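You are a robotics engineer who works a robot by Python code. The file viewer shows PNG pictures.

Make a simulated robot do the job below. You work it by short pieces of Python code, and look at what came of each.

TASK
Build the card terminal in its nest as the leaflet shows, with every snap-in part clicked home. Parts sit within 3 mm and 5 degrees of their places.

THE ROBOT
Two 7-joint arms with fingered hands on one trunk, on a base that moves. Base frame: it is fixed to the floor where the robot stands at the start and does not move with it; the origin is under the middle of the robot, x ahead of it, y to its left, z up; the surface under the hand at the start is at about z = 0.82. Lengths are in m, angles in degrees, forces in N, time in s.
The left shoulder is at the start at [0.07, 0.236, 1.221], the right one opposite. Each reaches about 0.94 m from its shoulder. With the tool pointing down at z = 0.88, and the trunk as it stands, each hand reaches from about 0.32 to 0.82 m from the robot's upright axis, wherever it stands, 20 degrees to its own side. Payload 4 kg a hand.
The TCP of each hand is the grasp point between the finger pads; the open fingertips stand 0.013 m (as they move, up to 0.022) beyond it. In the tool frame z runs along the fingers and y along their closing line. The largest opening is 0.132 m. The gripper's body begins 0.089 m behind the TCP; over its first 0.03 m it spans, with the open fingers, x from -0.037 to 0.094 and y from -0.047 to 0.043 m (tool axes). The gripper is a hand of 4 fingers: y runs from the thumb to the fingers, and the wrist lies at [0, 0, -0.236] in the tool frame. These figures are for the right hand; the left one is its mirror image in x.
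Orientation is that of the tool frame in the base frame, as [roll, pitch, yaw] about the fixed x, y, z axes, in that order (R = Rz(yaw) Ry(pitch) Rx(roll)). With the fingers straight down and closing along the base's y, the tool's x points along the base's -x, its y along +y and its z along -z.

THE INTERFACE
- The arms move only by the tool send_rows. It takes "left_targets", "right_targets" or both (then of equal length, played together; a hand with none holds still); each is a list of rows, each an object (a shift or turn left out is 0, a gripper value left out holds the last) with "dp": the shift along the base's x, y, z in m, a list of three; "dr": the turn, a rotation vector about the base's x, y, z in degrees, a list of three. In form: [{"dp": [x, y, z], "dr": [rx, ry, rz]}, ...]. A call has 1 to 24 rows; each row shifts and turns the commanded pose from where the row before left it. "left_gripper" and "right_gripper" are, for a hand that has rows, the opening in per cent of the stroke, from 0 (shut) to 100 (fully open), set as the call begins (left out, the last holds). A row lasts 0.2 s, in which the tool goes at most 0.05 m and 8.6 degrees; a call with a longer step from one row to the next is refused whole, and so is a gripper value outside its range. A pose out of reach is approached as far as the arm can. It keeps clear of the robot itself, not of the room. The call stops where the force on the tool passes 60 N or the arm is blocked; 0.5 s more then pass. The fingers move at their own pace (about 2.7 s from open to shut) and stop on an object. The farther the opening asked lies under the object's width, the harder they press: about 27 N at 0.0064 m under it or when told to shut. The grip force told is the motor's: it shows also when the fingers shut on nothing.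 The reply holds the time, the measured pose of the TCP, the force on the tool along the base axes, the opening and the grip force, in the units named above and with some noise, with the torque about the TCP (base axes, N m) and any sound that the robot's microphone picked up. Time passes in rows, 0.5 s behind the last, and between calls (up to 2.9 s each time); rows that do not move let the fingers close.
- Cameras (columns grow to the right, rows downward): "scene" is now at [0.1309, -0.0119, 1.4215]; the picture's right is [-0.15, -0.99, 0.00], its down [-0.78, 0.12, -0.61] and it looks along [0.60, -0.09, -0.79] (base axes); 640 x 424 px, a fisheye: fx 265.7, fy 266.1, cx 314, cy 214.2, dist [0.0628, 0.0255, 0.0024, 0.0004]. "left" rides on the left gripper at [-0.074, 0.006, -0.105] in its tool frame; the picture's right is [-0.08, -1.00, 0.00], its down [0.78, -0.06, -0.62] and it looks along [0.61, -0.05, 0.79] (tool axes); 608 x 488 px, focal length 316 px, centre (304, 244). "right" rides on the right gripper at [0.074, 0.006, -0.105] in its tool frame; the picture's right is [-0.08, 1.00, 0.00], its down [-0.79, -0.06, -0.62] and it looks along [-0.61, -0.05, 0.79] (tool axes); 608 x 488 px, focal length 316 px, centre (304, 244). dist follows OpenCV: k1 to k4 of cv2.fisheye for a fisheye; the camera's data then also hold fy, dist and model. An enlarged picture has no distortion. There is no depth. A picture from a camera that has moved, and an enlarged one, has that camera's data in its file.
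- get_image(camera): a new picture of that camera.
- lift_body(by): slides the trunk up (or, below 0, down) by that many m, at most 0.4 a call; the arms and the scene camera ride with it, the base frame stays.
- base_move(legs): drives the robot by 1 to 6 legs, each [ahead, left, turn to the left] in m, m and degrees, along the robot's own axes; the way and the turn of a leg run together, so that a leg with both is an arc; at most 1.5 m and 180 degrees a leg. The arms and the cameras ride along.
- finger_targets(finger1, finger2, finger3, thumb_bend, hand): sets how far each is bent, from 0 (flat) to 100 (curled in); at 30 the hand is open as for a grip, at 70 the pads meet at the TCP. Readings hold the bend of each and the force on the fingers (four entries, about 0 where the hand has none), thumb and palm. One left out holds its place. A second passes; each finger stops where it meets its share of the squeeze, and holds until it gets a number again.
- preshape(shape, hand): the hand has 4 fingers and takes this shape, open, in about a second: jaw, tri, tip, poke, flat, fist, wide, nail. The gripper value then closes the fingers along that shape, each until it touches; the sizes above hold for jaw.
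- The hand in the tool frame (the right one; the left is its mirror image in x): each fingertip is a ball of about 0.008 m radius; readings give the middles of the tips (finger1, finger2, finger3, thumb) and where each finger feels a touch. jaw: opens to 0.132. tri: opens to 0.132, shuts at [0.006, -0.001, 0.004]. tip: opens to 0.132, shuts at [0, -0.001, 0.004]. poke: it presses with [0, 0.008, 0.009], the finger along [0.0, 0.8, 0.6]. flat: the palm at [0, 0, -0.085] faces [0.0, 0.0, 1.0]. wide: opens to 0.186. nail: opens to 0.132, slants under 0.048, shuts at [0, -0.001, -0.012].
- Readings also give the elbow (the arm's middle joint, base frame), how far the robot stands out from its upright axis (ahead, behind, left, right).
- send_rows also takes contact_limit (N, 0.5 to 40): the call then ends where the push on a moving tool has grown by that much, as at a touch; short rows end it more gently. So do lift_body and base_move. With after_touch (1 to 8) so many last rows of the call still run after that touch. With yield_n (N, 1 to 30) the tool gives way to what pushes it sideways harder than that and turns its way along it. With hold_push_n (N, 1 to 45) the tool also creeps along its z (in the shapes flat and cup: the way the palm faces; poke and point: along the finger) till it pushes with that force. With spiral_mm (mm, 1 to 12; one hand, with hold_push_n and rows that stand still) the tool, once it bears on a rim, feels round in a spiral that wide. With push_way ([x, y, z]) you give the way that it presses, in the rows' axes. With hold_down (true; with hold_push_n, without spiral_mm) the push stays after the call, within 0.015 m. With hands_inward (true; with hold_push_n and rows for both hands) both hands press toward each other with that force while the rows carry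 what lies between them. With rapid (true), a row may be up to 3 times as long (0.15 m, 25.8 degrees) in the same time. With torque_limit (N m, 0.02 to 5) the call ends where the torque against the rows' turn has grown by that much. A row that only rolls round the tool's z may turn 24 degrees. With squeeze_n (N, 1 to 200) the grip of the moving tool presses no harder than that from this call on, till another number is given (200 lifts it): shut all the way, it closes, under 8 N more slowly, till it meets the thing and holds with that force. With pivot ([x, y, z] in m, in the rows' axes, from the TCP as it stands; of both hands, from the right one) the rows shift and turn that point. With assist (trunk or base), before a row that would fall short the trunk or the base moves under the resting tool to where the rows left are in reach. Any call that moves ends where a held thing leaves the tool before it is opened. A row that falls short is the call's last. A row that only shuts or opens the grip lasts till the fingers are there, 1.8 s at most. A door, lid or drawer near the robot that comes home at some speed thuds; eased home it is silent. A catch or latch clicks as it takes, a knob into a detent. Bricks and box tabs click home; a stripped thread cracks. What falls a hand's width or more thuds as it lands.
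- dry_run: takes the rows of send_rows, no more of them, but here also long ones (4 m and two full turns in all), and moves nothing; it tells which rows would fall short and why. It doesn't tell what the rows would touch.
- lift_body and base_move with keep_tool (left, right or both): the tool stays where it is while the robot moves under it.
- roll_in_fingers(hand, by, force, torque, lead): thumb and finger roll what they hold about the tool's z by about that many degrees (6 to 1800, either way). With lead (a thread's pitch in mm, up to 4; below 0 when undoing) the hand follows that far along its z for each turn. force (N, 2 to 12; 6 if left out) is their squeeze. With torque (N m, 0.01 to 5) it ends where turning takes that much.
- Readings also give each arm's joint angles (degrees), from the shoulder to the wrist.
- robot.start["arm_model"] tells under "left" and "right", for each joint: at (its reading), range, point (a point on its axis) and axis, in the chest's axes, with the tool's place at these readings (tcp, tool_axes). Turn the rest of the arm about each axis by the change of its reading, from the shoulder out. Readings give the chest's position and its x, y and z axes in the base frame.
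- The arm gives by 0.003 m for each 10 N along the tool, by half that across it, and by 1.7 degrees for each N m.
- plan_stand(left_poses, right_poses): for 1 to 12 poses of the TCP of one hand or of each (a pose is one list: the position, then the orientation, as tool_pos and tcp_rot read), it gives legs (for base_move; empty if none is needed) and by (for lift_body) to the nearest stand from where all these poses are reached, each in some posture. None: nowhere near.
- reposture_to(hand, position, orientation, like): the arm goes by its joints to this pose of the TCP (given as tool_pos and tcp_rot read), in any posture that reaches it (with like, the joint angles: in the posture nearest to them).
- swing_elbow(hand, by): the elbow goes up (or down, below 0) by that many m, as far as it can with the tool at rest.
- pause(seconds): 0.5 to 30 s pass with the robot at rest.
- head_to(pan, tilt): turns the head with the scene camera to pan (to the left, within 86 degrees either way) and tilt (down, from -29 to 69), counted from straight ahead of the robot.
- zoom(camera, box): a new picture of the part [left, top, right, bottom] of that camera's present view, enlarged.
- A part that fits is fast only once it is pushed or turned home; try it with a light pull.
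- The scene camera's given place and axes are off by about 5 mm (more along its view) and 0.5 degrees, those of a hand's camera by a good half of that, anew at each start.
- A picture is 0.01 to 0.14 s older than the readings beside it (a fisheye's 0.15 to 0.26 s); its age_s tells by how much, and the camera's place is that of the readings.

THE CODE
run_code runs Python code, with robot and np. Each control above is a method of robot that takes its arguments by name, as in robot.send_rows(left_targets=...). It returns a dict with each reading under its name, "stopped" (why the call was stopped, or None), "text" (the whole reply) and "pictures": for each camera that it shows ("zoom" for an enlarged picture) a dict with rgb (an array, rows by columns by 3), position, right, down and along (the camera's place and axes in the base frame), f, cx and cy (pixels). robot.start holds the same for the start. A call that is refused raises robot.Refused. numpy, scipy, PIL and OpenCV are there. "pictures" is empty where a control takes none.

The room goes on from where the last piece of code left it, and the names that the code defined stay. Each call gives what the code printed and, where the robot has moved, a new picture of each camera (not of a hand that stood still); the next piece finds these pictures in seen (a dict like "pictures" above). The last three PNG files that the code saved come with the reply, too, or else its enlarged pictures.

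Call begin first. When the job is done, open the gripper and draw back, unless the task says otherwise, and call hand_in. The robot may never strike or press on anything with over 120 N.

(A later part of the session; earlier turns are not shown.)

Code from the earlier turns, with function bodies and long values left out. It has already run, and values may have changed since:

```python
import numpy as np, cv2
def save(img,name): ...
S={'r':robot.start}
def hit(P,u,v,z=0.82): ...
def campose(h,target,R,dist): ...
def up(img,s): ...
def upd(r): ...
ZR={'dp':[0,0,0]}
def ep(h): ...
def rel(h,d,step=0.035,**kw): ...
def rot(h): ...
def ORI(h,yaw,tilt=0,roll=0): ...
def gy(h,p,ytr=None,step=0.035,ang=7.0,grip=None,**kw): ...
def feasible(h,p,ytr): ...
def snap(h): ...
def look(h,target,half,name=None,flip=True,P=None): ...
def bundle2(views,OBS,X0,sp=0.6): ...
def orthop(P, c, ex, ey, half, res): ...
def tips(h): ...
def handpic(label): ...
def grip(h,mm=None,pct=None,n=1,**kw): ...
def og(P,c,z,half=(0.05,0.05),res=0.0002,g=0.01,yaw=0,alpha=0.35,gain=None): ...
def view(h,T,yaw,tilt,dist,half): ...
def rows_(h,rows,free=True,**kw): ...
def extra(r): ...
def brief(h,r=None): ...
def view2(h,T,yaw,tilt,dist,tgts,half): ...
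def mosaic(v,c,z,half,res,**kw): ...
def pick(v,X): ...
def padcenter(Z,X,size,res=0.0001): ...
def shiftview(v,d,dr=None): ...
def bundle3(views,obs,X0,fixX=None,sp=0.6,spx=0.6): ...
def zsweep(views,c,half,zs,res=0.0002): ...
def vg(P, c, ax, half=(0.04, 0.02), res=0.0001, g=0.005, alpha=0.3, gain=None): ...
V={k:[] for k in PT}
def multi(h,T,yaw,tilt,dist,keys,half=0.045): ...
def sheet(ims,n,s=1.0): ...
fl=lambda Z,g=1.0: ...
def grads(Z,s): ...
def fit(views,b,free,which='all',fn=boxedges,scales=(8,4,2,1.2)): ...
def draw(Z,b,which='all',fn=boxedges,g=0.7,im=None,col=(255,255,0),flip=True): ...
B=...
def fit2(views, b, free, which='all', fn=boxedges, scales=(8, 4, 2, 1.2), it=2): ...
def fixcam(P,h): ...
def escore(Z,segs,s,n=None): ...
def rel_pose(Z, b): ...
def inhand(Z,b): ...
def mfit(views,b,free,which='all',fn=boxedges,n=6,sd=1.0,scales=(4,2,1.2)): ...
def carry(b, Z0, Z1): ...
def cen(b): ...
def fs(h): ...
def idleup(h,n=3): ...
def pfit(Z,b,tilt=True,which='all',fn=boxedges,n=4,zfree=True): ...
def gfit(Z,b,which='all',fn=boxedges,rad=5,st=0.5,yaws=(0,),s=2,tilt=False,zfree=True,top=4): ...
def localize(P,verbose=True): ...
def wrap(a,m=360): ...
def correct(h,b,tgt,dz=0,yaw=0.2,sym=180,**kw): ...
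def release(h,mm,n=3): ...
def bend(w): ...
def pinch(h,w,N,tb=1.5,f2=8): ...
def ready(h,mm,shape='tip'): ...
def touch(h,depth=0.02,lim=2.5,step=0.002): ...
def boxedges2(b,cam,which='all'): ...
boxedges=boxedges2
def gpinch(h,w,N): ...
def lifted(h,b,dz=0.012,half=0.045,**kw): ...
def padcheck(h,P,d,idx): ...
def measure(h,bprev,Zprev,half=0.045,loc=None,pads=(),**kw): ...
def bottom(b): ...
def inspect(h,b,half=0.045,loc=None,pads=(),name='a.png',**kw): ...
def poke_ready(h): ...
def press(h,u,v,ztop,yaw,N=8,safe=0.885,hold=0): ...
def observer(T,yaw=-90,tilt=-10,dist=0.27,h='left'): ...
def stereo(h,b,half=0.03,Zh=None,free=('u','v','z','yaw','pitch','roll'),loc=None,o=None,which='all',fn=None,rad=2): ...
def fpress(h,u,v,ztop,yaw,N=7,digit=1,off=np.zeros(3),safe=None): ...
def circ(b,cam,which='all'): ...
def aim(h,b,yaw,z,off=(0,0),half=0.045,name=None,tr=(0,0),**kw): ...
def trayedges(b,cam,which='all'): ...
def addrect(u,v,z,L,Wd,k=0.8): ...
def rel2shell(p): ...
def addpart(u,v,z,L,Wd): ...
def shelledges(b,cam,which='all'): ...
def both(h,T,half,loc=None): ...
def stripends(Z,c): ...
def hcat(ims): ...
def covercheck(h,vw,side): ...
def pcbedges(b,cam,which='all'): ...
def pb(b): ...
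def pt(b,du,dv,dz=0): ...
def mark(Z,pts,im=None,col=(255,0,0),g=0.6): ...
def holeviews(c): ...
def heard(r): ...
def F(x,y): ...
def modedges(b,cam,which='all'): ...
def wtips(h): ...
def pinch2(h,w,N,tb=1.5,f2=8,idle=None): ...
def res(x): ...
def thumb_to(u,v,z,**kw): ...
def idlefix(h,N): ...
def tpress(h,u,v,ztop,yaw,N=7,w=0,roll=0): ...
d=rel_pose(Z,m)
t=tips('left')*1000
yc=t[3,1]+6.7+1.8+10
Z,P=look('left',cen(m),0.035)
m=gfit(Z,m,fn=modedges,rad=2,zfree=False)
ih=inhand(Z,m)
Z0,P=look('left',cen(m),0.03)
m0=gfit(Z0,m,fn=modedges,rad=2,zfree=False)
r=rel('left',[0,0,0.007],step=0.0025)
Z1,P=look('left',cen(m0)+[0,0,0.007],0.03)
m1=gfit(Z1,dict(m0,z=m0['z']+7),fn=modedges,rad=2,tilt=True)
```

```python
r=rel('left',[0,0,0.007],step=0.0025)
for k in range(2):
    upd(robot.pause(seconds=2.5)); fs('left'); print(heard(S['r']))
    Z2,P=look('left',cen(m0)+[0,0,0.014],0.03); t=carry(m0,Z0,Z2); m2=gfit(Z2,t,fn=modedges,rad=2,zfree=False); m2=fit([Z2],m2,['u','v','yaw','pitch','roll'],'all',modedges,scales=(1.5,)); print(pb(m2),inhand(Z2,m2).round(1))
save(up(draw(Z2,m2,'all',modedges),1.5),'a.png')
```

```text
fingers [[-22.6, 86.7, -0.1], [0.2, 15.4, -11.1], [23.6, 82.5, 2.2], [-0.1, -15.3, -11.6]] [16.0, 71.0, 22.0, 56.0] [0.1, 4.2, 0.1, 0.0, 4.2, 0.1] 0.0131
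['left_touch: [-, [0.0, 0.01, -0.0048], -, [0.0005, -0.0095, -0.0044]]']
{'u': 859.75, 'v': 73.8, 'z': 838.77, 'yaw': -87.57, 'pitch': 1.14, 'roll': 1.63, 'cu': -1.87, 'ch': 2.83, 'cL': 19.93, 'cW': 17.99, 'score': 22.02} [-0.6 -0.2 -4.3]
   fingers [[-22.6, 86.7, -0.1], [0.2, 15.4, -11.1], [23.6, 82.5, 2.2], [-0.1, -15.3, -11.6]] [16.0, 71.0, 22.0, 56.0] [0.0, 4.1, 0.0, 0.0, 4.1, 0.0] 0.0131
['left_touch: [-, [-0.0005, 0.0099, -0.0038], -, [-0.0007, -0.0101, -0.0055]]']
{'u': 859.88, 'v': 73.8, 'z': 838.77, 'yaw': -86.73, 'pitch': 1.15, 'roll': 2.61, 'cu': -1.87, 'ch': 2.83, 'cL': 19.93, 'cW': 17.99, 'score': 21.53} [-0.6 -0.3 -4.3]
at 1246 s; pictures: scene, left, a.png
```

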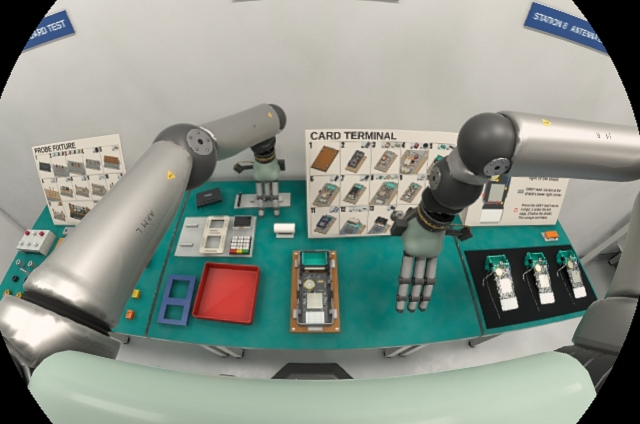

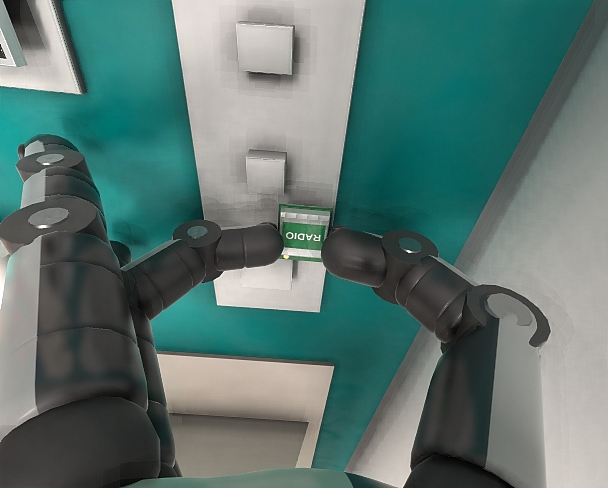

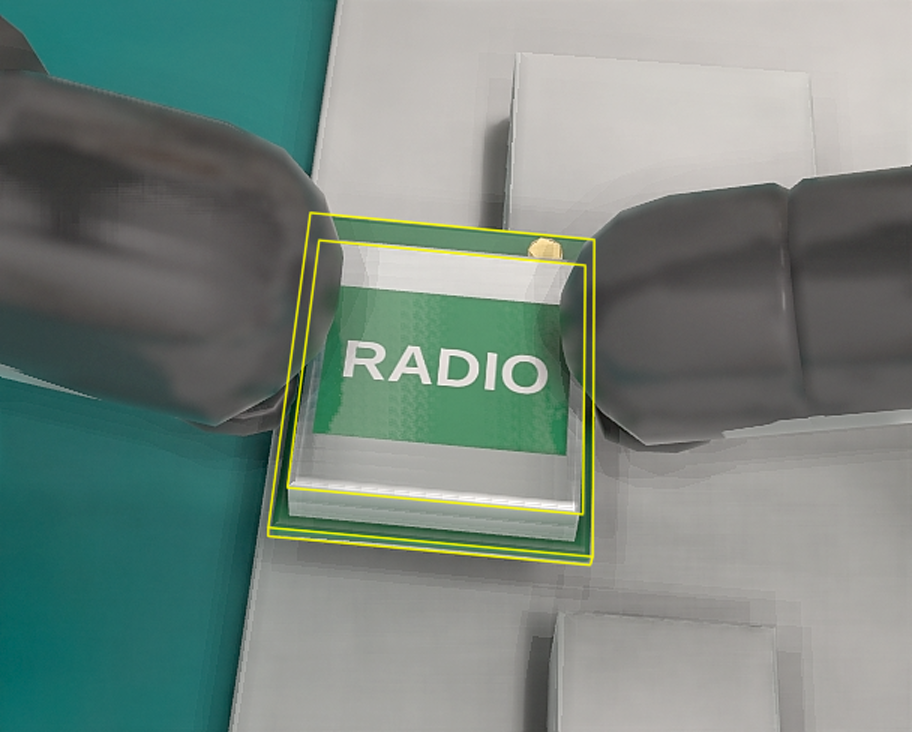

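```python
T=[0.55,-0.0816,0.855]
for yw in (135,120):
    p=campose('right',T,ORI('right',yw,-5),0.31); print(yw,p,feasible('right',p,[yw,-5]))
gy('right',campose('right',T,ORI('right',135,-5),0.31),[135,-5])
rel('left',[0,0,0.045],step=0.008)
gy('left',[0.66,0.02,0.885],[-45,0,-1.8],step=0.015)
gy('left',[0.5497,-0.0816,0.882],[0,0,-1.8],step=0.015)
gy('left',[0.5497,-0.0816,0.860],[0,0,-1.8],step=0.005,contact_limit=3); fs('left'); brief('left')
P=snap('left'); c=carry(m2,Z2,P); print(pb(c))
Zs,cs=stereo('left',c,half=0.035,fn=modedges,rad=2)
```

```text
135 [ 0.6331 -0.1781  0.9845] (True, 'every row is in reach')
120 [ 0.6053 -0.1963  0.9845] (True, 'every row is in reach')
   fingers [[-22.6, 86.7, -0.1], [0.2, 15.4, -11.1], [23.6, 82.5, 2.2], [-0.1, -15.3, -11.6]] [16.0, 71.0, 22.0, 56.0] [0.1, 4.0, 0.0, 0.0, 4.1, 0.0] 0.0131
left t 1258.1 p [550.3 -81.9 860.1] ep [549.9 -81.7 860. ] yt [ 0.  -0.2 -1.7] F [-0.4  1.   0.5] T [0.04 0.03 0.01] w 0.0131 gf 5.5 
{'u': 549.06, 'v': -81.46, 'z': 864.03, 'yaw': 1.63, 'pitch': 1.05, 'roll': 2.61, 'cu': -1.87, 'ch': 2.83, 'cL': 19.93, 'cW': 17.99, 'score': 21.53}
  loc [0.44 0.14 0.23] 16.8
  loc [ 0.19 -0.64 -0.13] 15.4
  stereo {'u': 550.6, 'v': -81.62, 'z': 862.42, 'yaw': 0.55, 'pitch': -0.49, 'roll': 1.09, 'cu': -1.87, 'ch': 2.83, 'cL': 19.93, 'cW': 17.99, 'score': 19.14} [ 0.5 -0.1 -2.4] mid [550.6  -81.61 861.92]
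at 1258 s; pictures: scene, right, left, a.png
```

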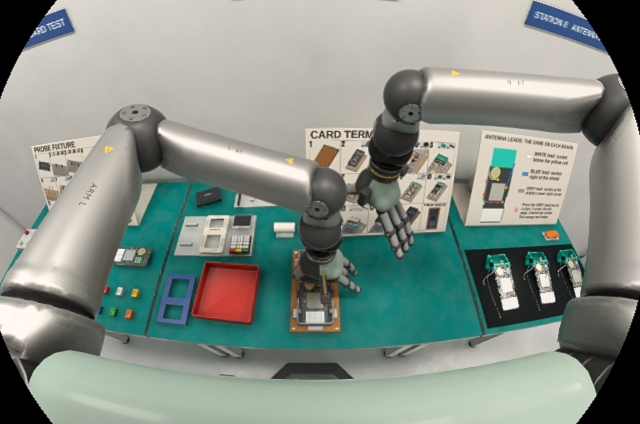

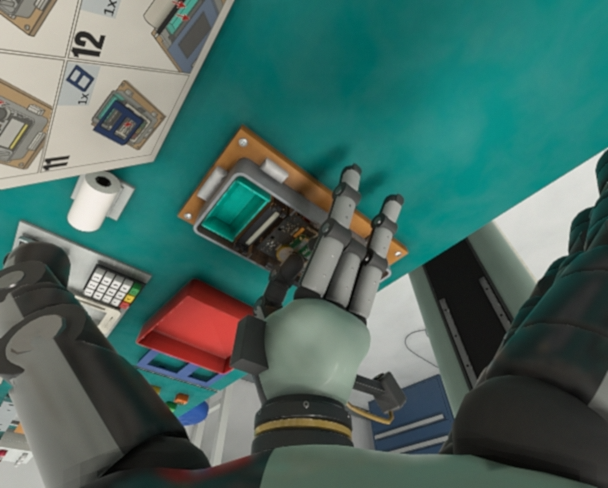

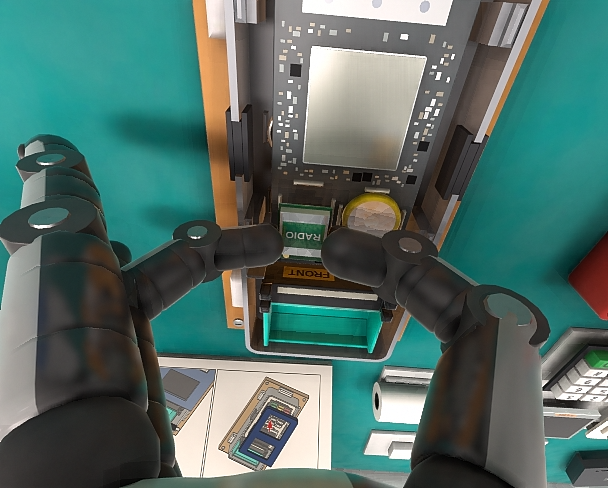

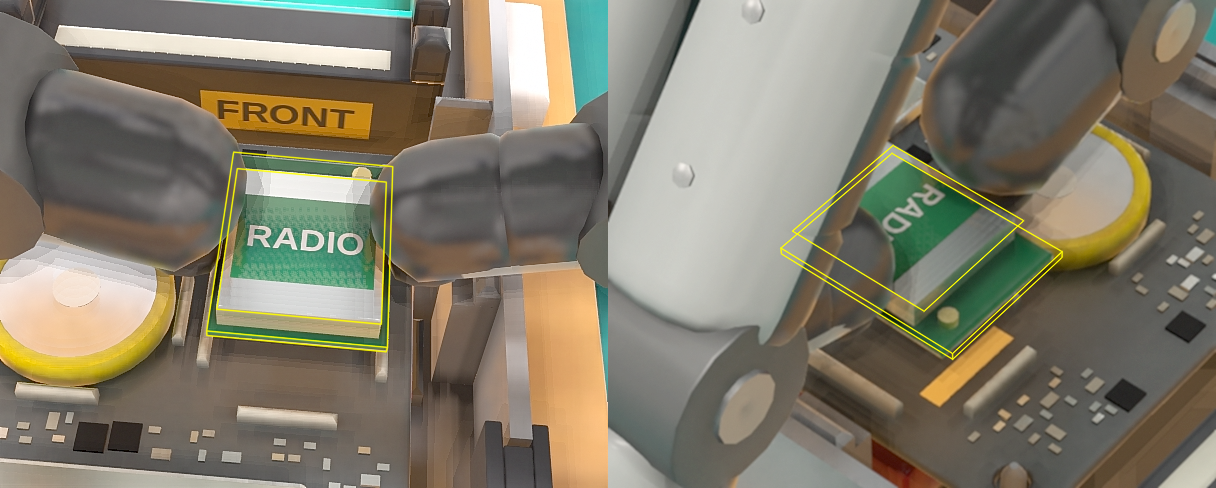

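```python
r=rel('left',[-0.0008,0,-0.005],step=0.0025,contact_limit=2.5)
r=touch('left',0.008,1.8,step=0.001); print(heard(r)); fs('left')
z=ep('left')[2]*1000+2.4
Zs,cs=stereo('left',dict(cs,u=549.8,z=z),half=0.03,fn=modedges,rad=1.5)
P=snap('left'); d,s=localize(P); Z,_=look('left',[0.545,-0.0816,0.848],0.025,P=P); shiftview([Z],d)
save(og(Z,[0.543,-0.0816],0.848,(0.012,0.016),0.00004,g=0.002,alpha=0.15),'b.png')
```

```text
>> stopped in row 7 (left hand): TOUCH
left t 1261.5 p [547.7 -81.6 850.3] ep [549.  -81.9 850.3] yt [-0.1 -0.2 -1.7] F [-1.2  0.8 -0.2] T [0.   0.   0.01] w 0.0131 gf 4.7 STOP
['left_touch: [-, [-0.0005, 0.0101, -0.0048], -, [-0.0004, -0.0106, -0.0041]]']
   fingers [[-22.6, 86.7, -0.1], [0.2, 15.4, -11.1], [23.6, 82.5, 2.2], [-0.1, -15.3, -11.6]] [16.0, 71.0, 22.0, 56.0] [0.1, 4.2, 0.0, 0.1, 4.0, 0.0] 0.0131
  loc [ 0.95 -0.86 -0.1 ] 17.9
  loc [ 0.09 -0.32 -0.44] 15.3
  stereo {'u': 549.06, 'v': -82.42, 'z': 853.59, 'yaw': -0.12, 'pitch': 0.33, 'roll': 1.02, 'cu': -1.87, 'ch': 2.83, 'cL': 19.93, 'cW': 17.99, 'score': 20.0} [-0.1 -0.1 -3.2] mid [549.06 -82.42 853.09]
  loc [ 0.95 -0.85 -0.1 ] 18.1
at 1261 s; pictures: scene, left, a.png, b.png
```

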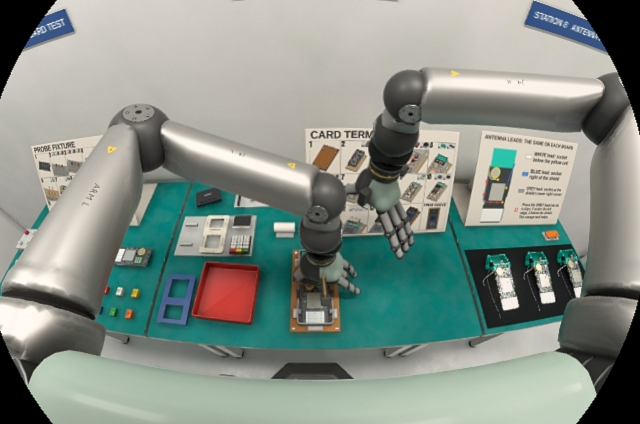

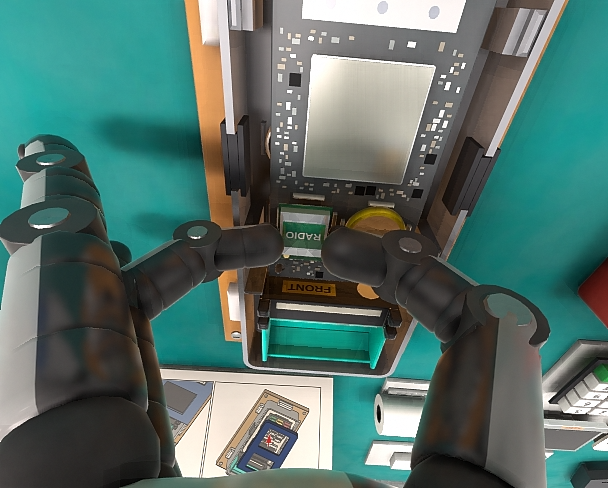

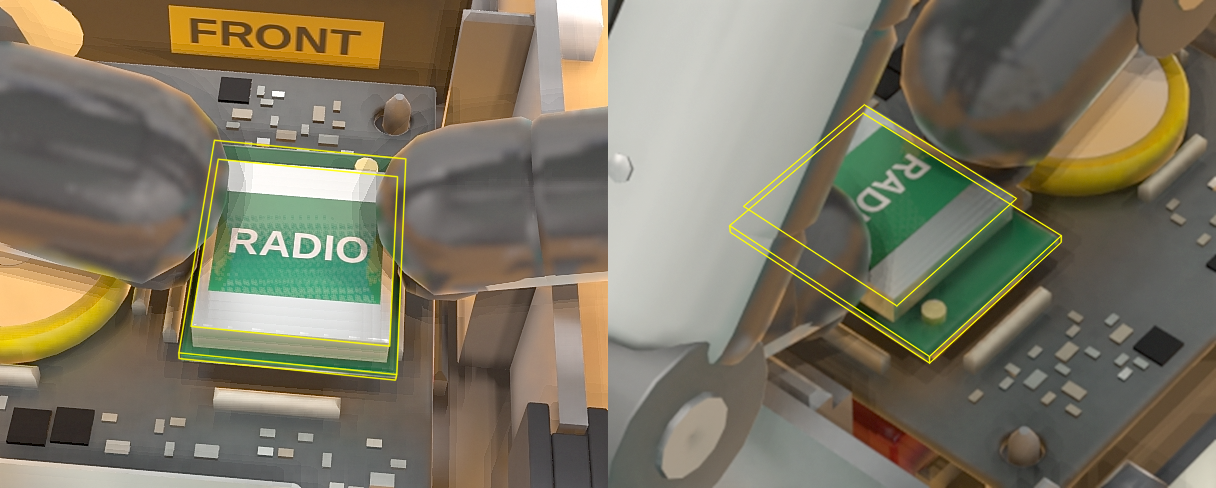

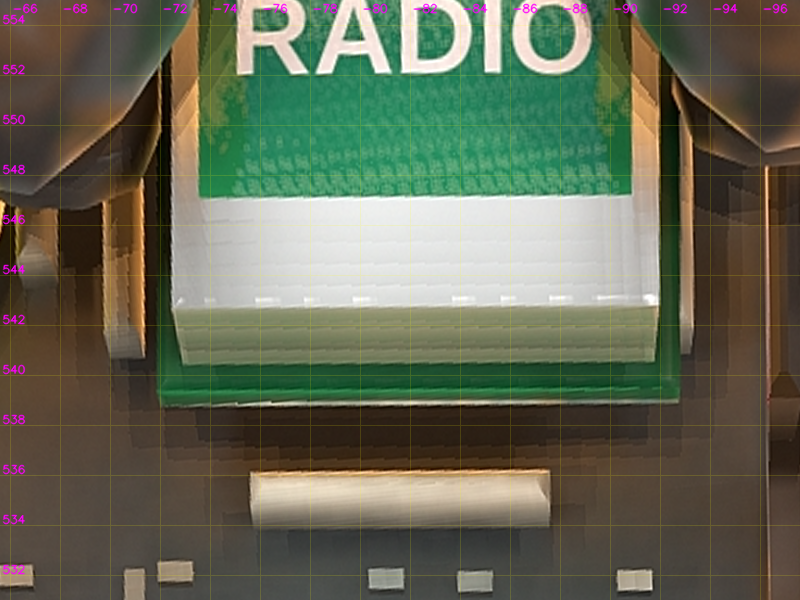

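```python
r=rows_('left',[{'dp':[0.0003,0.0009,0.0012]},{'dp':[0,0,-0.0014]},ZR,ZR]); brief('left'); fs('left')
P=snap('left'); d,s=localize(P); Z,_=look('left',[0.545,-0.0816,0.848],0.025,P=P); shiftview([Z],d)
im=og(Z,[0.543,-0.0816],0.848,(0.012,0.016),0.00004,g=0.002,alpha=0.15); save(im,'b.png')
r=grip('left',18.5,n=3); fs('left'); print(heard(r))
r=rel('left',[0,0,0.02],step=0.004); print(heard(r))
Zs,cs=stereo('left',dict(cs,u=549.7,v=-81.6,z=846.5),half=0.03,fn=modedges,rad=1.5)
```

```text
left t 1262.3 p [550.1 -81.4 851.3] ep [549.3 -81.  850.1] yt [ 0.  -0.2 -1.7] F [-0.8  0.9  0.9] T [-0.03 -0.    0.03] w 0.0136 gf 5.2 
   fingers [[-22.6, 86.7, -0.1], [-0.6, 15.4, -9.9], [23.6, 82.5, 2.2], [0.4, -16.8, -13.0]] [16.0, 71.0, 22.0, 56.0] [0.1, 5.3, 0.0, 0.1, 4.7, 0.0] 0.0136
  loc [-0.06 -0.84 -0.27] 17.8
   fingers [[-22.8, 87.5, -0.5], [0.6, 16.7, -11.5], [22.7, 83.2, 1.0], [0.6, -18.1, -13.0]] [15.0, 70.0, 22.0, 54.0] [0.0, 1.2, 0.0, 0.0, 0.1, 0.1] 0.0178
['left_touch: [-, [0.0019, 0.0225, -0.0057], -, -]']
[]
  loc [ 0.46 -0.61 -0.01] 17.1
  loc [-0.4   1.08 -2.22] 15.3
  stereo {'u': 549.36, 'v': -81.74, 'z': 848.14, 'yaw': 0.43, 'pitch': -1.52, 'roll': 0.14, 'cu': -1.87, 'ch': 2.83, 'cL': 19.93, 'cW': 17.99, 'score': 27.43} [-0.1 -1.2 21.9] mid [549.37 -81.74 847.64]
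at 1265 s; pictures: scene, left, b.png, a.png
```

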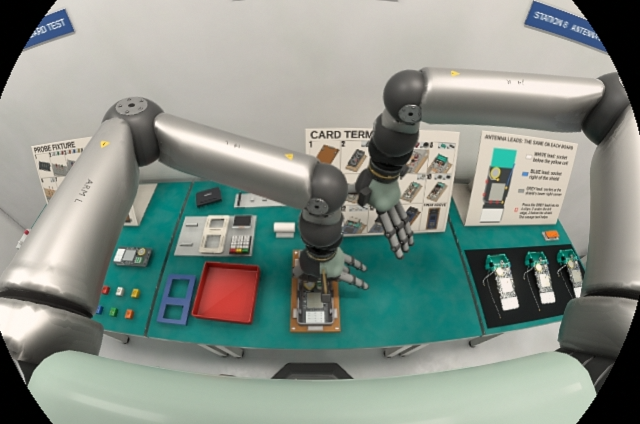

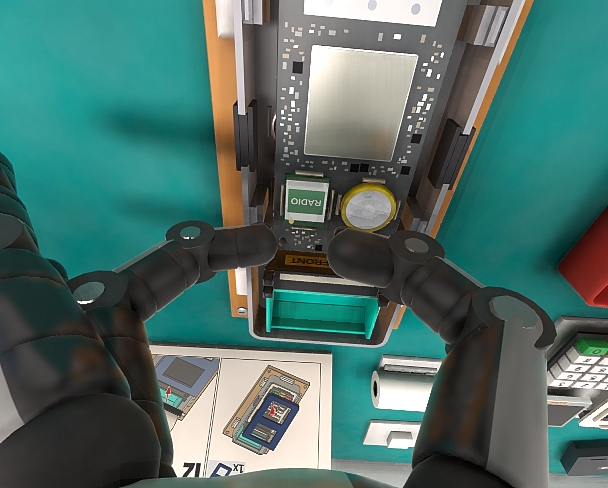

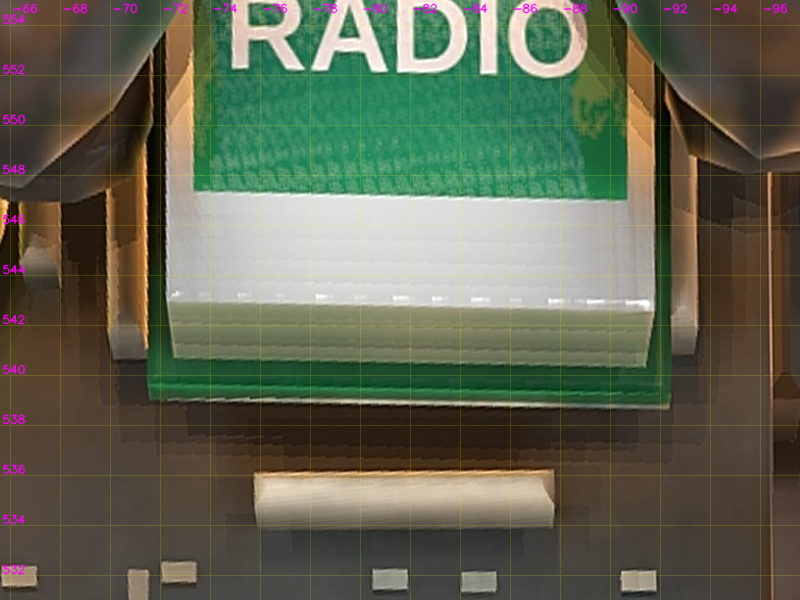

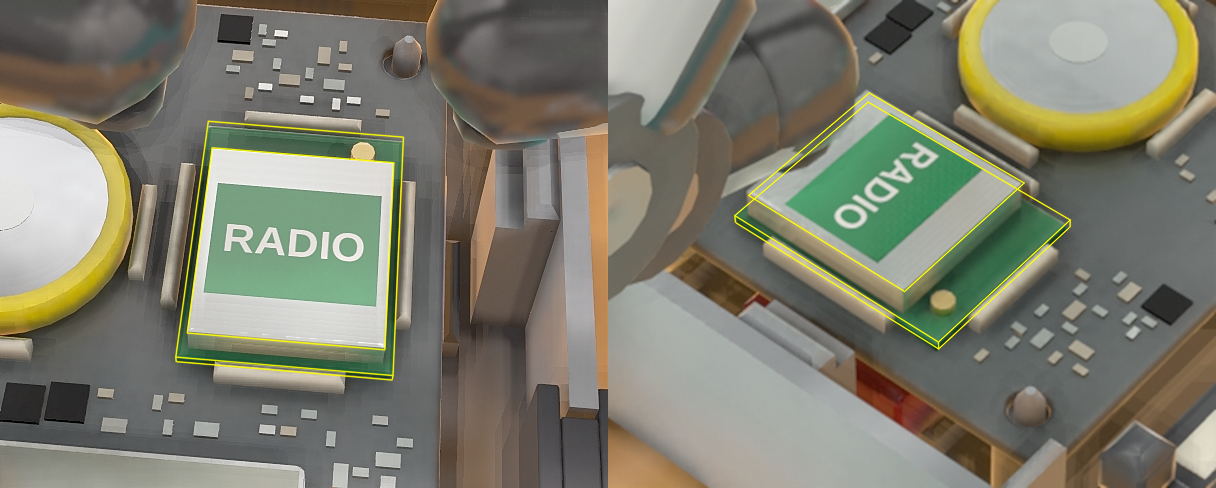

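```python
gy('right',[0.56,-0.25,0.99],[90,-5])
rel('left',[0,0,0.02],step=0.01); ready('left',7,'tip'); gy('left',[0.557,-0.0816,0.89],[-90,0,2])
print(tpress('left',558,-81.6,851.5,-90,N=8,w=7,roll=2))
observer([0.55,-0.07,0.85],yaw=90,tilt=-5,dist=0.30,h='right')
Zs,cs=stereo('left',dict(cs,z=847,pitch=0,roll=0),half=0.03,fn=modedges,rad=1.5)
```

```text
fingers [[-23.0, 97.0, -7.7], [0.9, 11.3, 5.1], [23.3, 101.5, -9.5], [0.1, -13.2, 4.5]] [5.0, 68.0, 2.0, 68.0] [0.0, 0.1, 0.0, 0.0, 0.0, 0.1] 0.0064
   >> heard: snap | stopped in row 8 (left hand): TOUCH
left t 1284.3 p [557.5 -82.  866.8] ep [558.1 -81.3 866.8] yt [-89.8   0.    2.2] F [-0.4 -1.4  0.7] T [-0.    0.02 -0.04] w 0.0065 gf 0.0 STOP
['left_touch: [-, [0.0006, 0.0098, 0.0135], -, -]', 'heard: snap']
left t 1285.5 p [559.  -81.9 866.2] ep [558.1 -81.3 866.2] yt [-90.1   0.2   2. ] F [-2.8  1.2 10.3] T [-0.02  0.11  0.01] w 0.0071 gf 0.1 
['left_touch: [-, [-0.0004, 0.009, 0.0135], -, -]']
True
observer [ 0.541 -0.19   0.972] True
  loc [ 0.22 -0.16 -1.04] 23.9
  loc [ 0.76  0.78 -1.26] 20.3
  stereo {'u': 549.2, 'v': -81.51, 'z': 848.57, 'yaw': 0.08, 'pitch': -0.05, 'roll': 2.19, 'cu': -1.87, 'ch': 2.83, 'cL': 19.93, 'cW': 17.99, 'score': 25.96} [ 0.7  9.9 33. ] mid [549.2  -81.49 848.07]
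at 1288 s; pictures: scene, right, left, a.png
```

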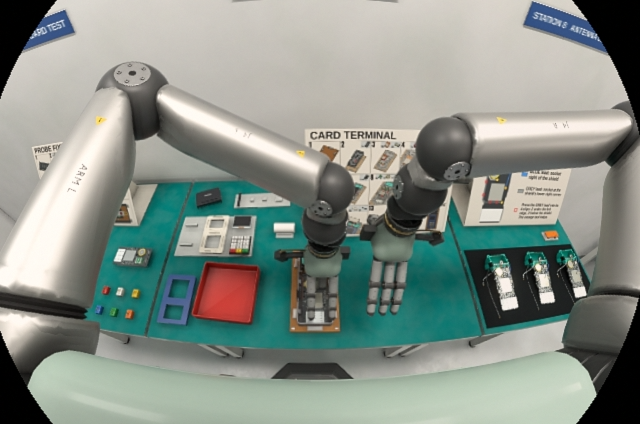

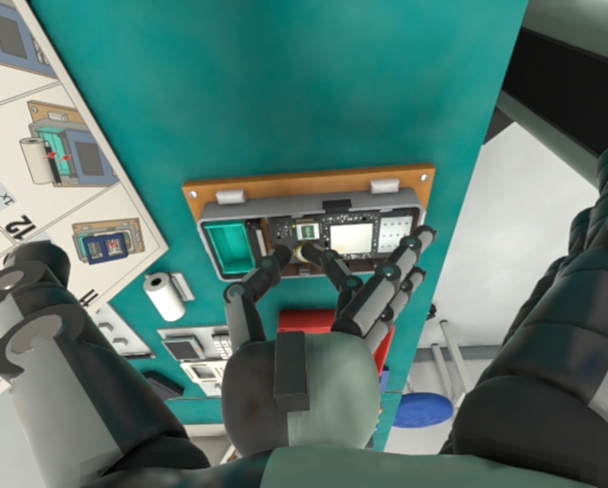

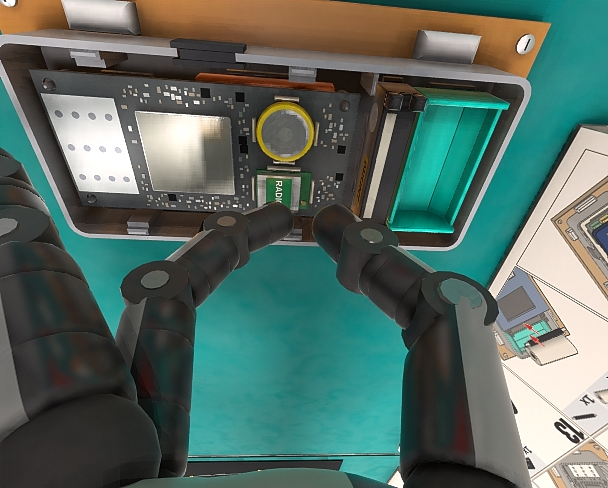

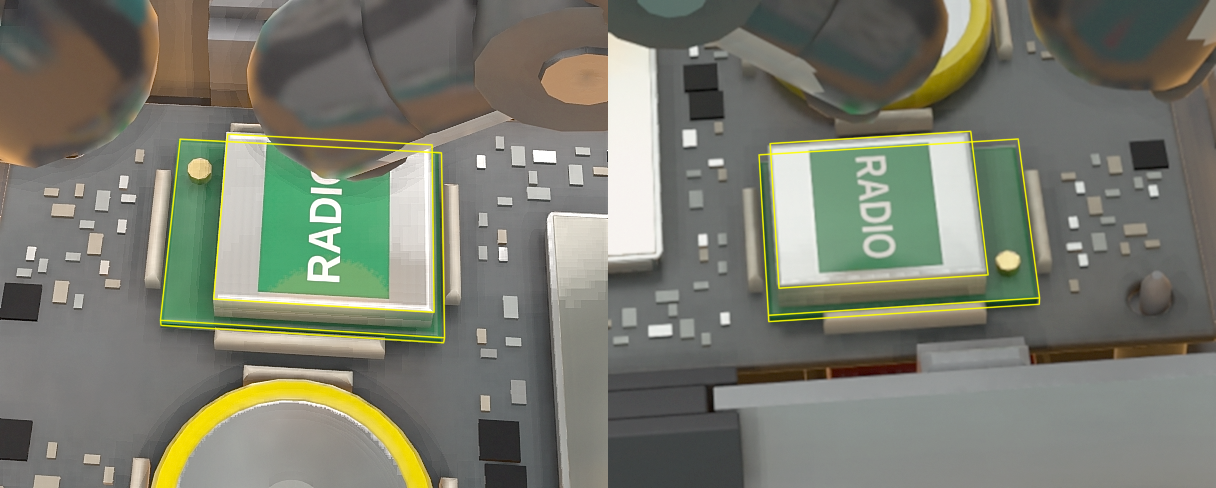

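```python
gy('right',[0.56,-0.25,0.99],[90,-5])
gy('left',[0.58,-0.03,0.93],[-90,0,0])
upd(robot.preshape(shape='wide',hand='left'))
observer([0.70,0.228,0.834],yaw=-90,tilt=22,dist=0.21,h='left')
Z,P=look('left',[0.70,0.228,0.834],0.08); V['frame1']=Z
save(og(Z,[0.702,0.228],0.834,(0.072,0.046),0.00014,g=0.005,alpha=0.2),'a.png')
observer([0.70,0.20,0.834],yaw=0,tilt=-25,dist=0.27,h='left')
Z,P=look('left',[0.68,0.228,0.832],0.06,'b.png'); V['frame2']=Z; V['rackB']=P
V['key2']=look('left',[0.668,0.142,0.836],0.045)[0]; V['disp2']=look('left',[0.746,0.143,0.836],0.045)[0]
save(np.hstack([V['key2']['rgb'][::-1,::-1],V['disp2']['rgb'][::-1,::-1]]),'c.png')
```

```text
observer [0.695 0.255 0.911] True
observer [0.572 0.192 0.894] True
at 1298 s; pictures: scene, right, left, a.png, b.png, c.png
```

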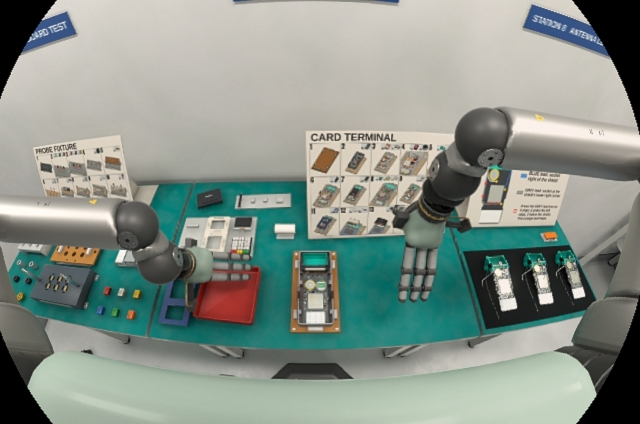

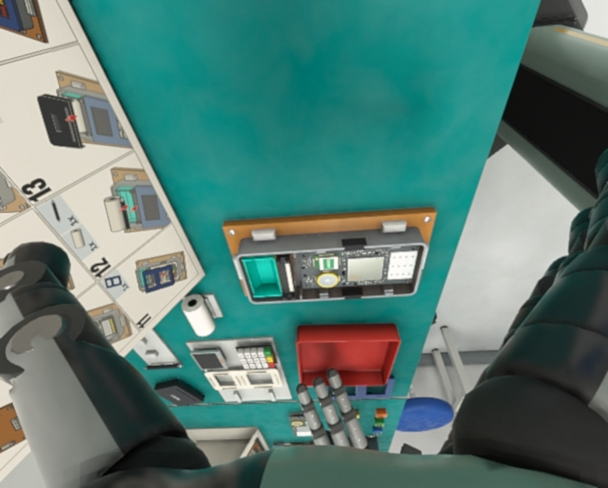

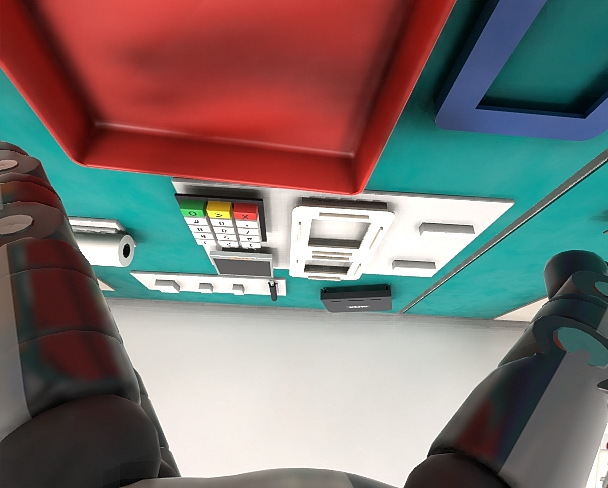

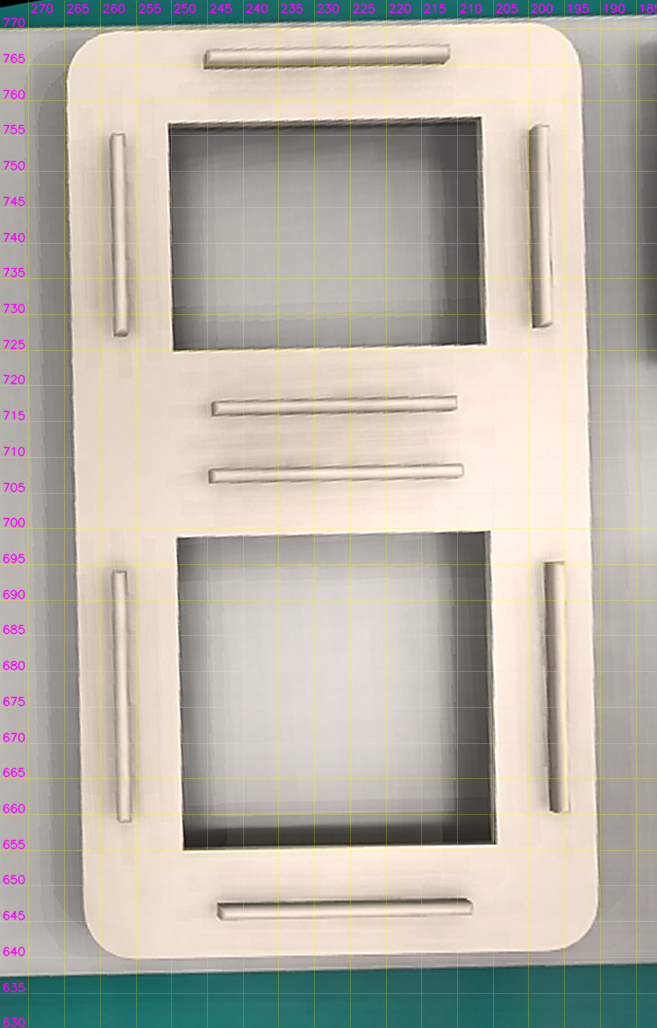

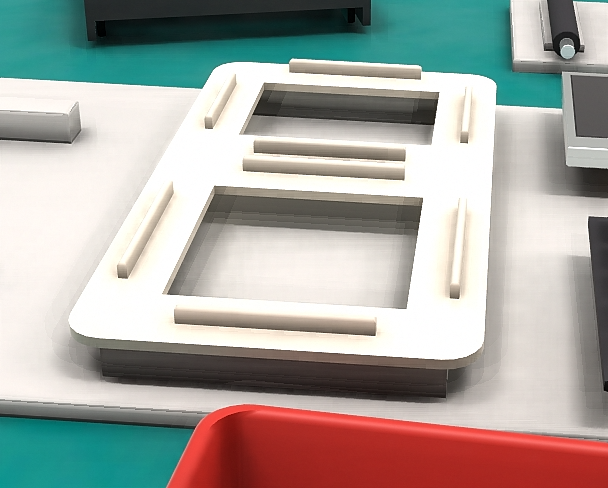

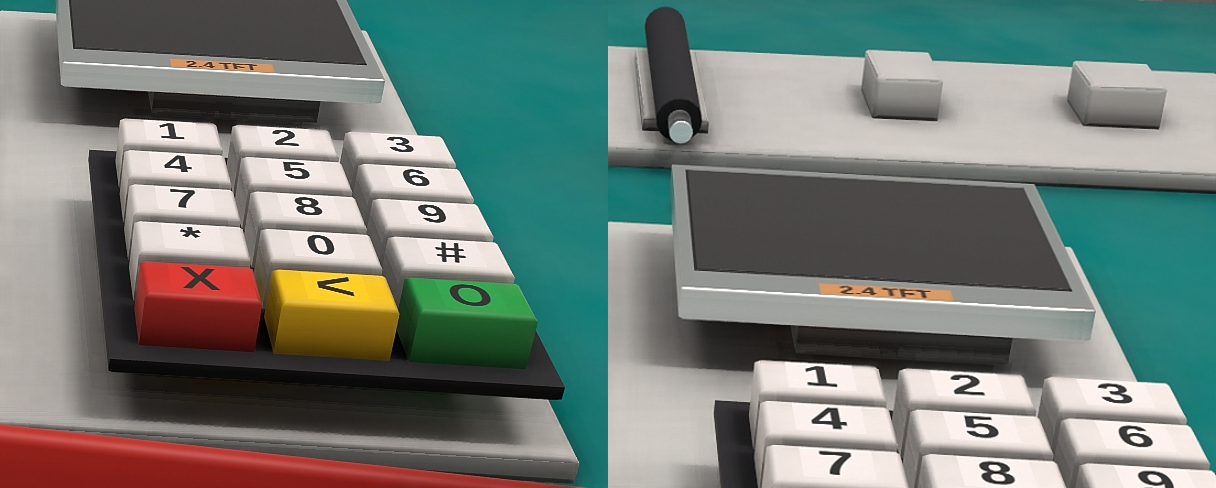

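```python
fr=dict(u=705.2,v=227.5,z=834,yaw=1.2,L=130.3,W=72,H=2,trim=0.1,rects=[(-27.95,0,44,44,0),(36.05,0,32,44,0)])
fr=fit([V['frame1']],fr,['u','v','yaw','L','W'],'top',boxedges,scales=(1.5,1)); print(pb(fr),fr['L'],fr['W'])
t=fit([V['frame1'],V['frame2']],fr,['u','v','z','yaw'],'top',boxedges,scales=(2,1)); print(pb(t))
B['frame']=fr
gy('left',[0.62,0.21,0.93],[-30,0,0]); ready('left',25,'nail')
q=pt(fr,7.05,0); y=-90+fr['yaw']
gy('left',[q[0],q[1],0.90],[y,0,-1.5]); gy('left',[q[0],q[1],0.852],[y,0,-1.5],step=0.012); fs('left'); print(wtips('left'))
Z,P=look('left',q,0.08); c=gfit(Z,fr,which='top',zfree=False,rad=2); print(pb(c),((pt(c,7.05,0)-Z['ep'])*1000).round(1))
save(up(draw(Z,c,'top'),1.5),'a.png'); look('scene',[0.62,0.21,0.845],0.07,'b.png')
```

```text
{'u': 705.31, 'v': 227.51, 'z': 834.0, 'yaw': 1.18, 'trim': 0.1, 'score': 33.23} 130.15443739435943 72.03202652856257
{'u': 705.27, 'v': 227.64, 'z': 833.68, 'yaw': 1.24, 'trim': 0.1, 'score': 29.18}
   fingers [[-23.2, 97.8, -7.9], [-0.5, 19.6, -10.5], [22.8, 102.6, -10.8], [-0.2, -23.1, -12.3]] [5.0, 68.0, 1.0, 51.0] [0.0, 0.0, 0.1, 0.0, 0.1, 0.0] 0.0255
   fingers [[-22.8, 100.3, -10.8], [-0.2, 21.2, -11.1], [22.8, 102.6, -10.8], [-0.4, -24.0, -12.6]] [2.0, 68.0, 1.0, 51.0] [0.0, 0.0, 0.1, 0.1, 0.0, 0.0] 0.0258
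[[612.2 249.1 864.4]
 [691.6 227.7 863.2]
 [610.6 203.4 864.4]
 [736.8 228.6 863.8]]
{'u': 705.87, 'v': 228.23, 'z': 834.0, 'yaw': 1.38, 'trim': 0.1, 'score': 21.21} [  0.3   1.2 -17. ]
at 1308 s; pictures: scene, left, a.png, b.png
```

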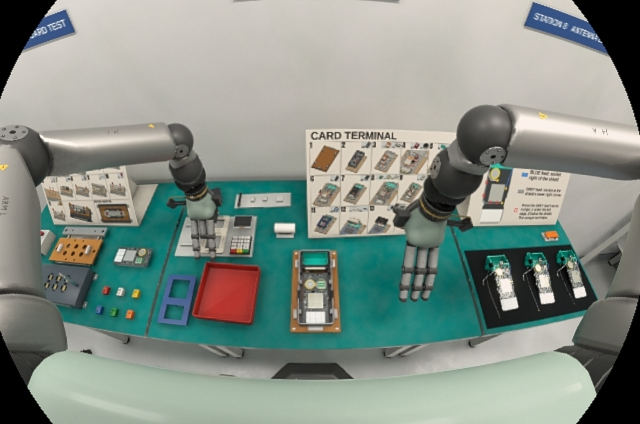

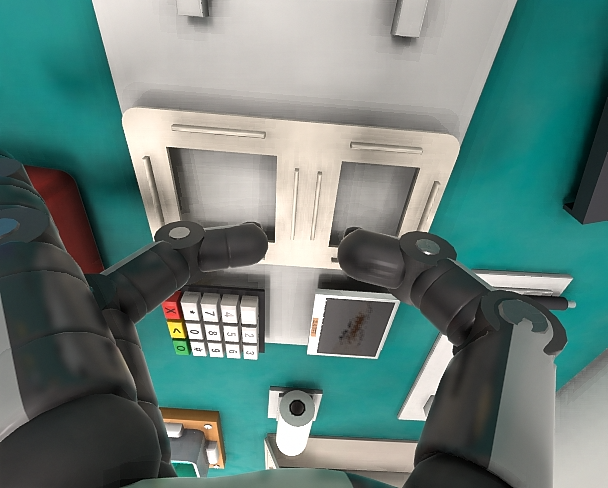

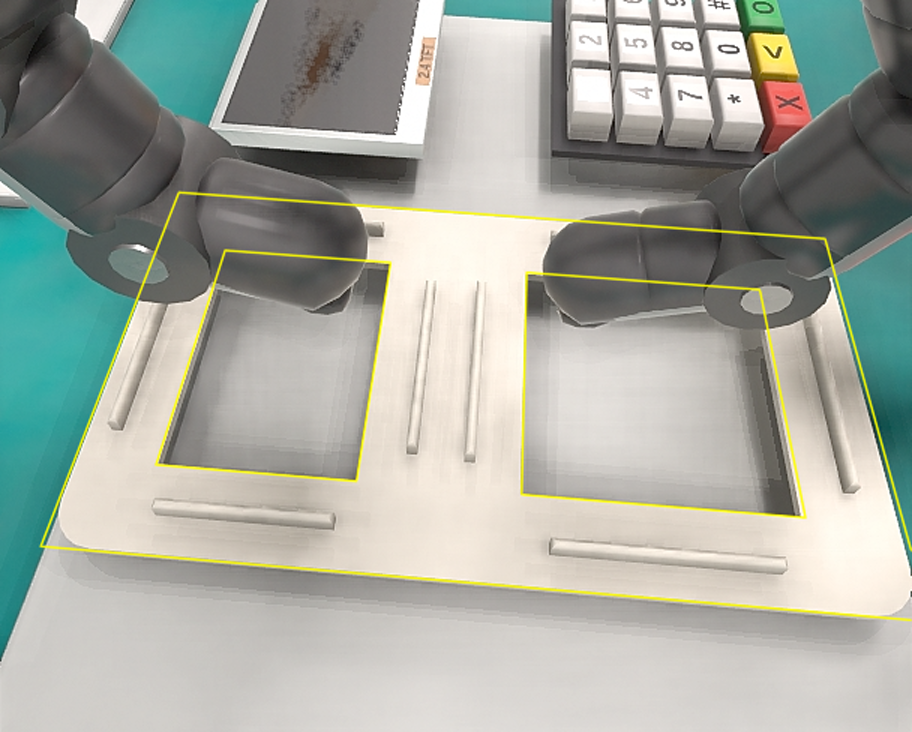

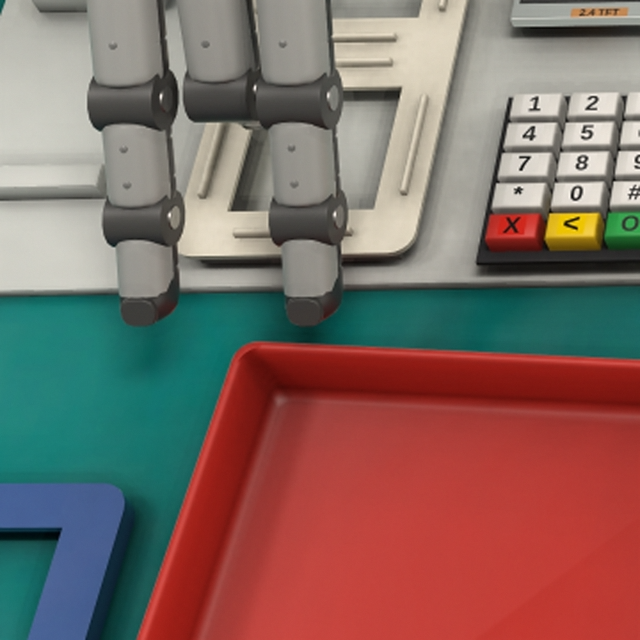

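```python
print('bin edge',hit(P,88,230,0.845)*1000,hit(P,100,265,0.845)*1000)
d=pt(c,7.05,0)-Z['ep']
gy('left',ep('left')+np.array([d[0]+0.0003,d[1]-0.0004,-0.012]),[y,0,-1.5],step=0.004,contact_limit=2.5)
r=rel('left',[0,0,0.8284-ep('left')[2]],step=0.002,contact_limit=2.0); brief('left'); print(heard(r),wtips('left'))
Z0,P=look('left',q,0.08); c0=gfit(Z0,c,which='top',zfree=False,rad=2); print(pb(c0),inhand(Z0,c0).round(1))
Zc,_=look('left',q,0.035); save(up(Zc['rgb'][::-1,::-1],1.5),'a.png'); look('scene',[0.62,0.21,0.845],0.07,'b.png')
```

```text
bin edge [621.1135 212.4662 845.    ] [620.3089 192.1931 845.    ]
   >> stopped in row 4 (left hand): TOUCH
left t 1310.8 p [711.9 228.2 836. ] ep [713.1 228.5 836. ] yt [-88.6   0.   -1.9] F [0.4 0.6 0.6] T [-0.07 -0.    0.02] w 0.0258 gf 0.0 STOP
['left_touch: [-, -, [0.0212, 0.1103, -0.0097], -]'] [[612.7 248.9 850.1]
 [692.3 228.2 847.8]
 [612.  203.  851.8]
 [737.5 229.5 847.8]]
{'u': 705.88, 'v': 227.77, 'z': 834.0, 'yaw': 1.25, 'trim': 0.1, 'score': 25.11} [0.3 6.7 2. ]
at 1311 s; pictures: scene, left, a.png, b.png
```

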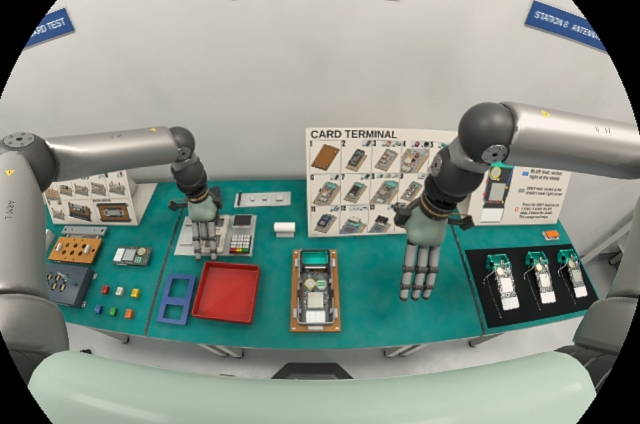

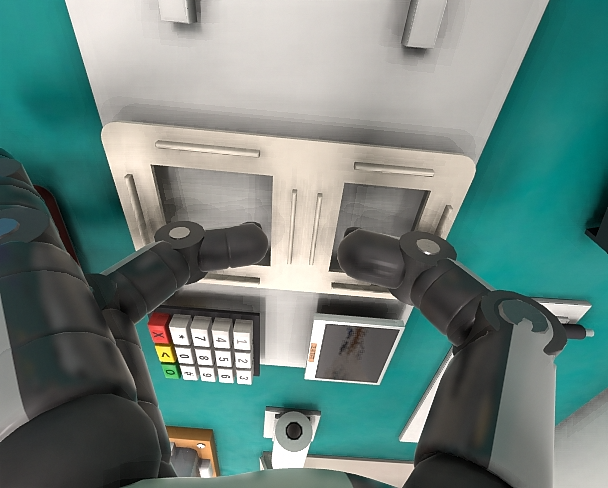

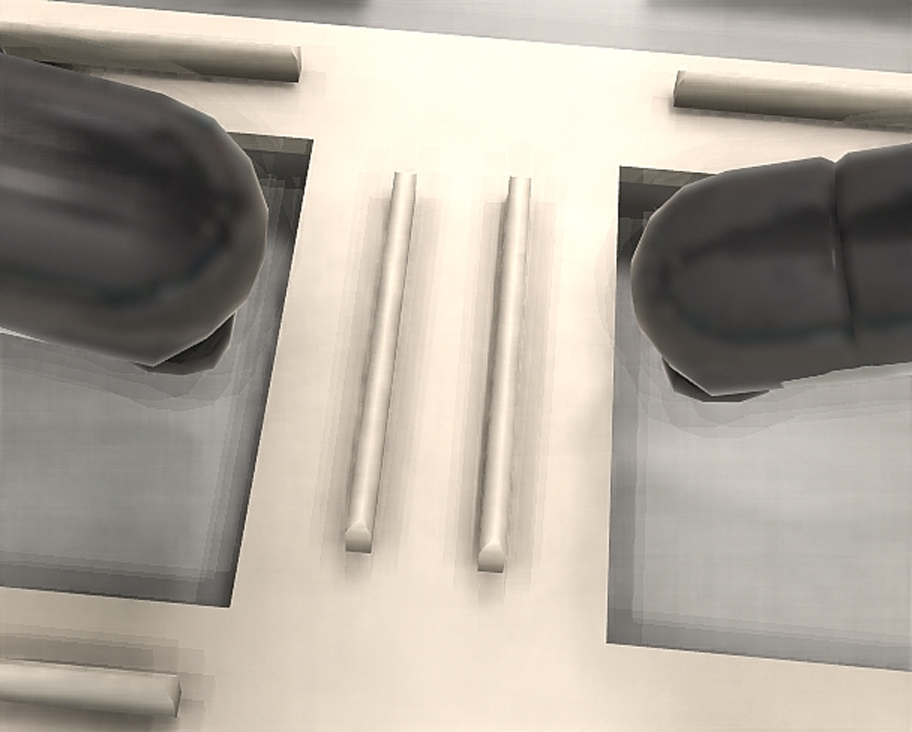

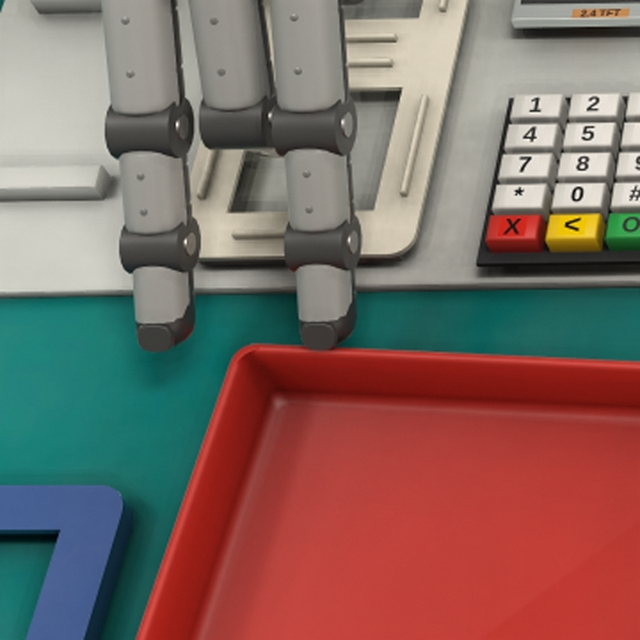

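```python
rel('left',[0,0,0.002],step=0.002); grip('left',32,n=3)
rel('left',[0.0038,-0.0005,0],step=0.002)
r=rel('left',[0,0,0.8284-ep('left')[2]],step=0.002,contact_limit=2.0); brief('left'); print(heard(r),wtips('left'))
if not r['stopped']:
    r=rel('left',[-0.002,0,0],step=0.001,contact_limit=1.5); brief('left'); print(heard(r))
Z0,P=look('left',q,0.08); c0=gfit(Z0,c,which='top',zfree=False,rad=2); print(pb(c0),inhand(Z0,c0).round(1))
Zc,_=look('left',q,0.035); save(up(Zc['rgb'][::-1,::-1],1.5),'a.png'); look('scene',[0.62,0.21,0.845],0.07,'b.png')
```

```text
>> stopped in row 7 (left hand): TOUCH
left t 1315.4 p [716.  228.  829.5] ep [716.6 227.8 829.5] yt [-88.6   0.   -1.7] F [-0.5  0.3  0.1] T [ 0.02 -0.05 -0.01] w 0.0292 gf 0.0 STOP
['left_touch: [-, -, -, [0.0, -0.0497, -0.0088]]'] [[616.1 248.1 843.3]
 [692.7 227.2 841. ]
 [615.9 202.3 843. ]
 [741.8 228.5 841.8]]
{'u': 706.0, 'v': 228.12, 'z': 834.0, 'yaw': 1.24, 'trim': 0.1, 'score': 27.56} [-0.4 10.  -4.4]
at 1315 s; pictures: scene, left, a.png, b.png
```

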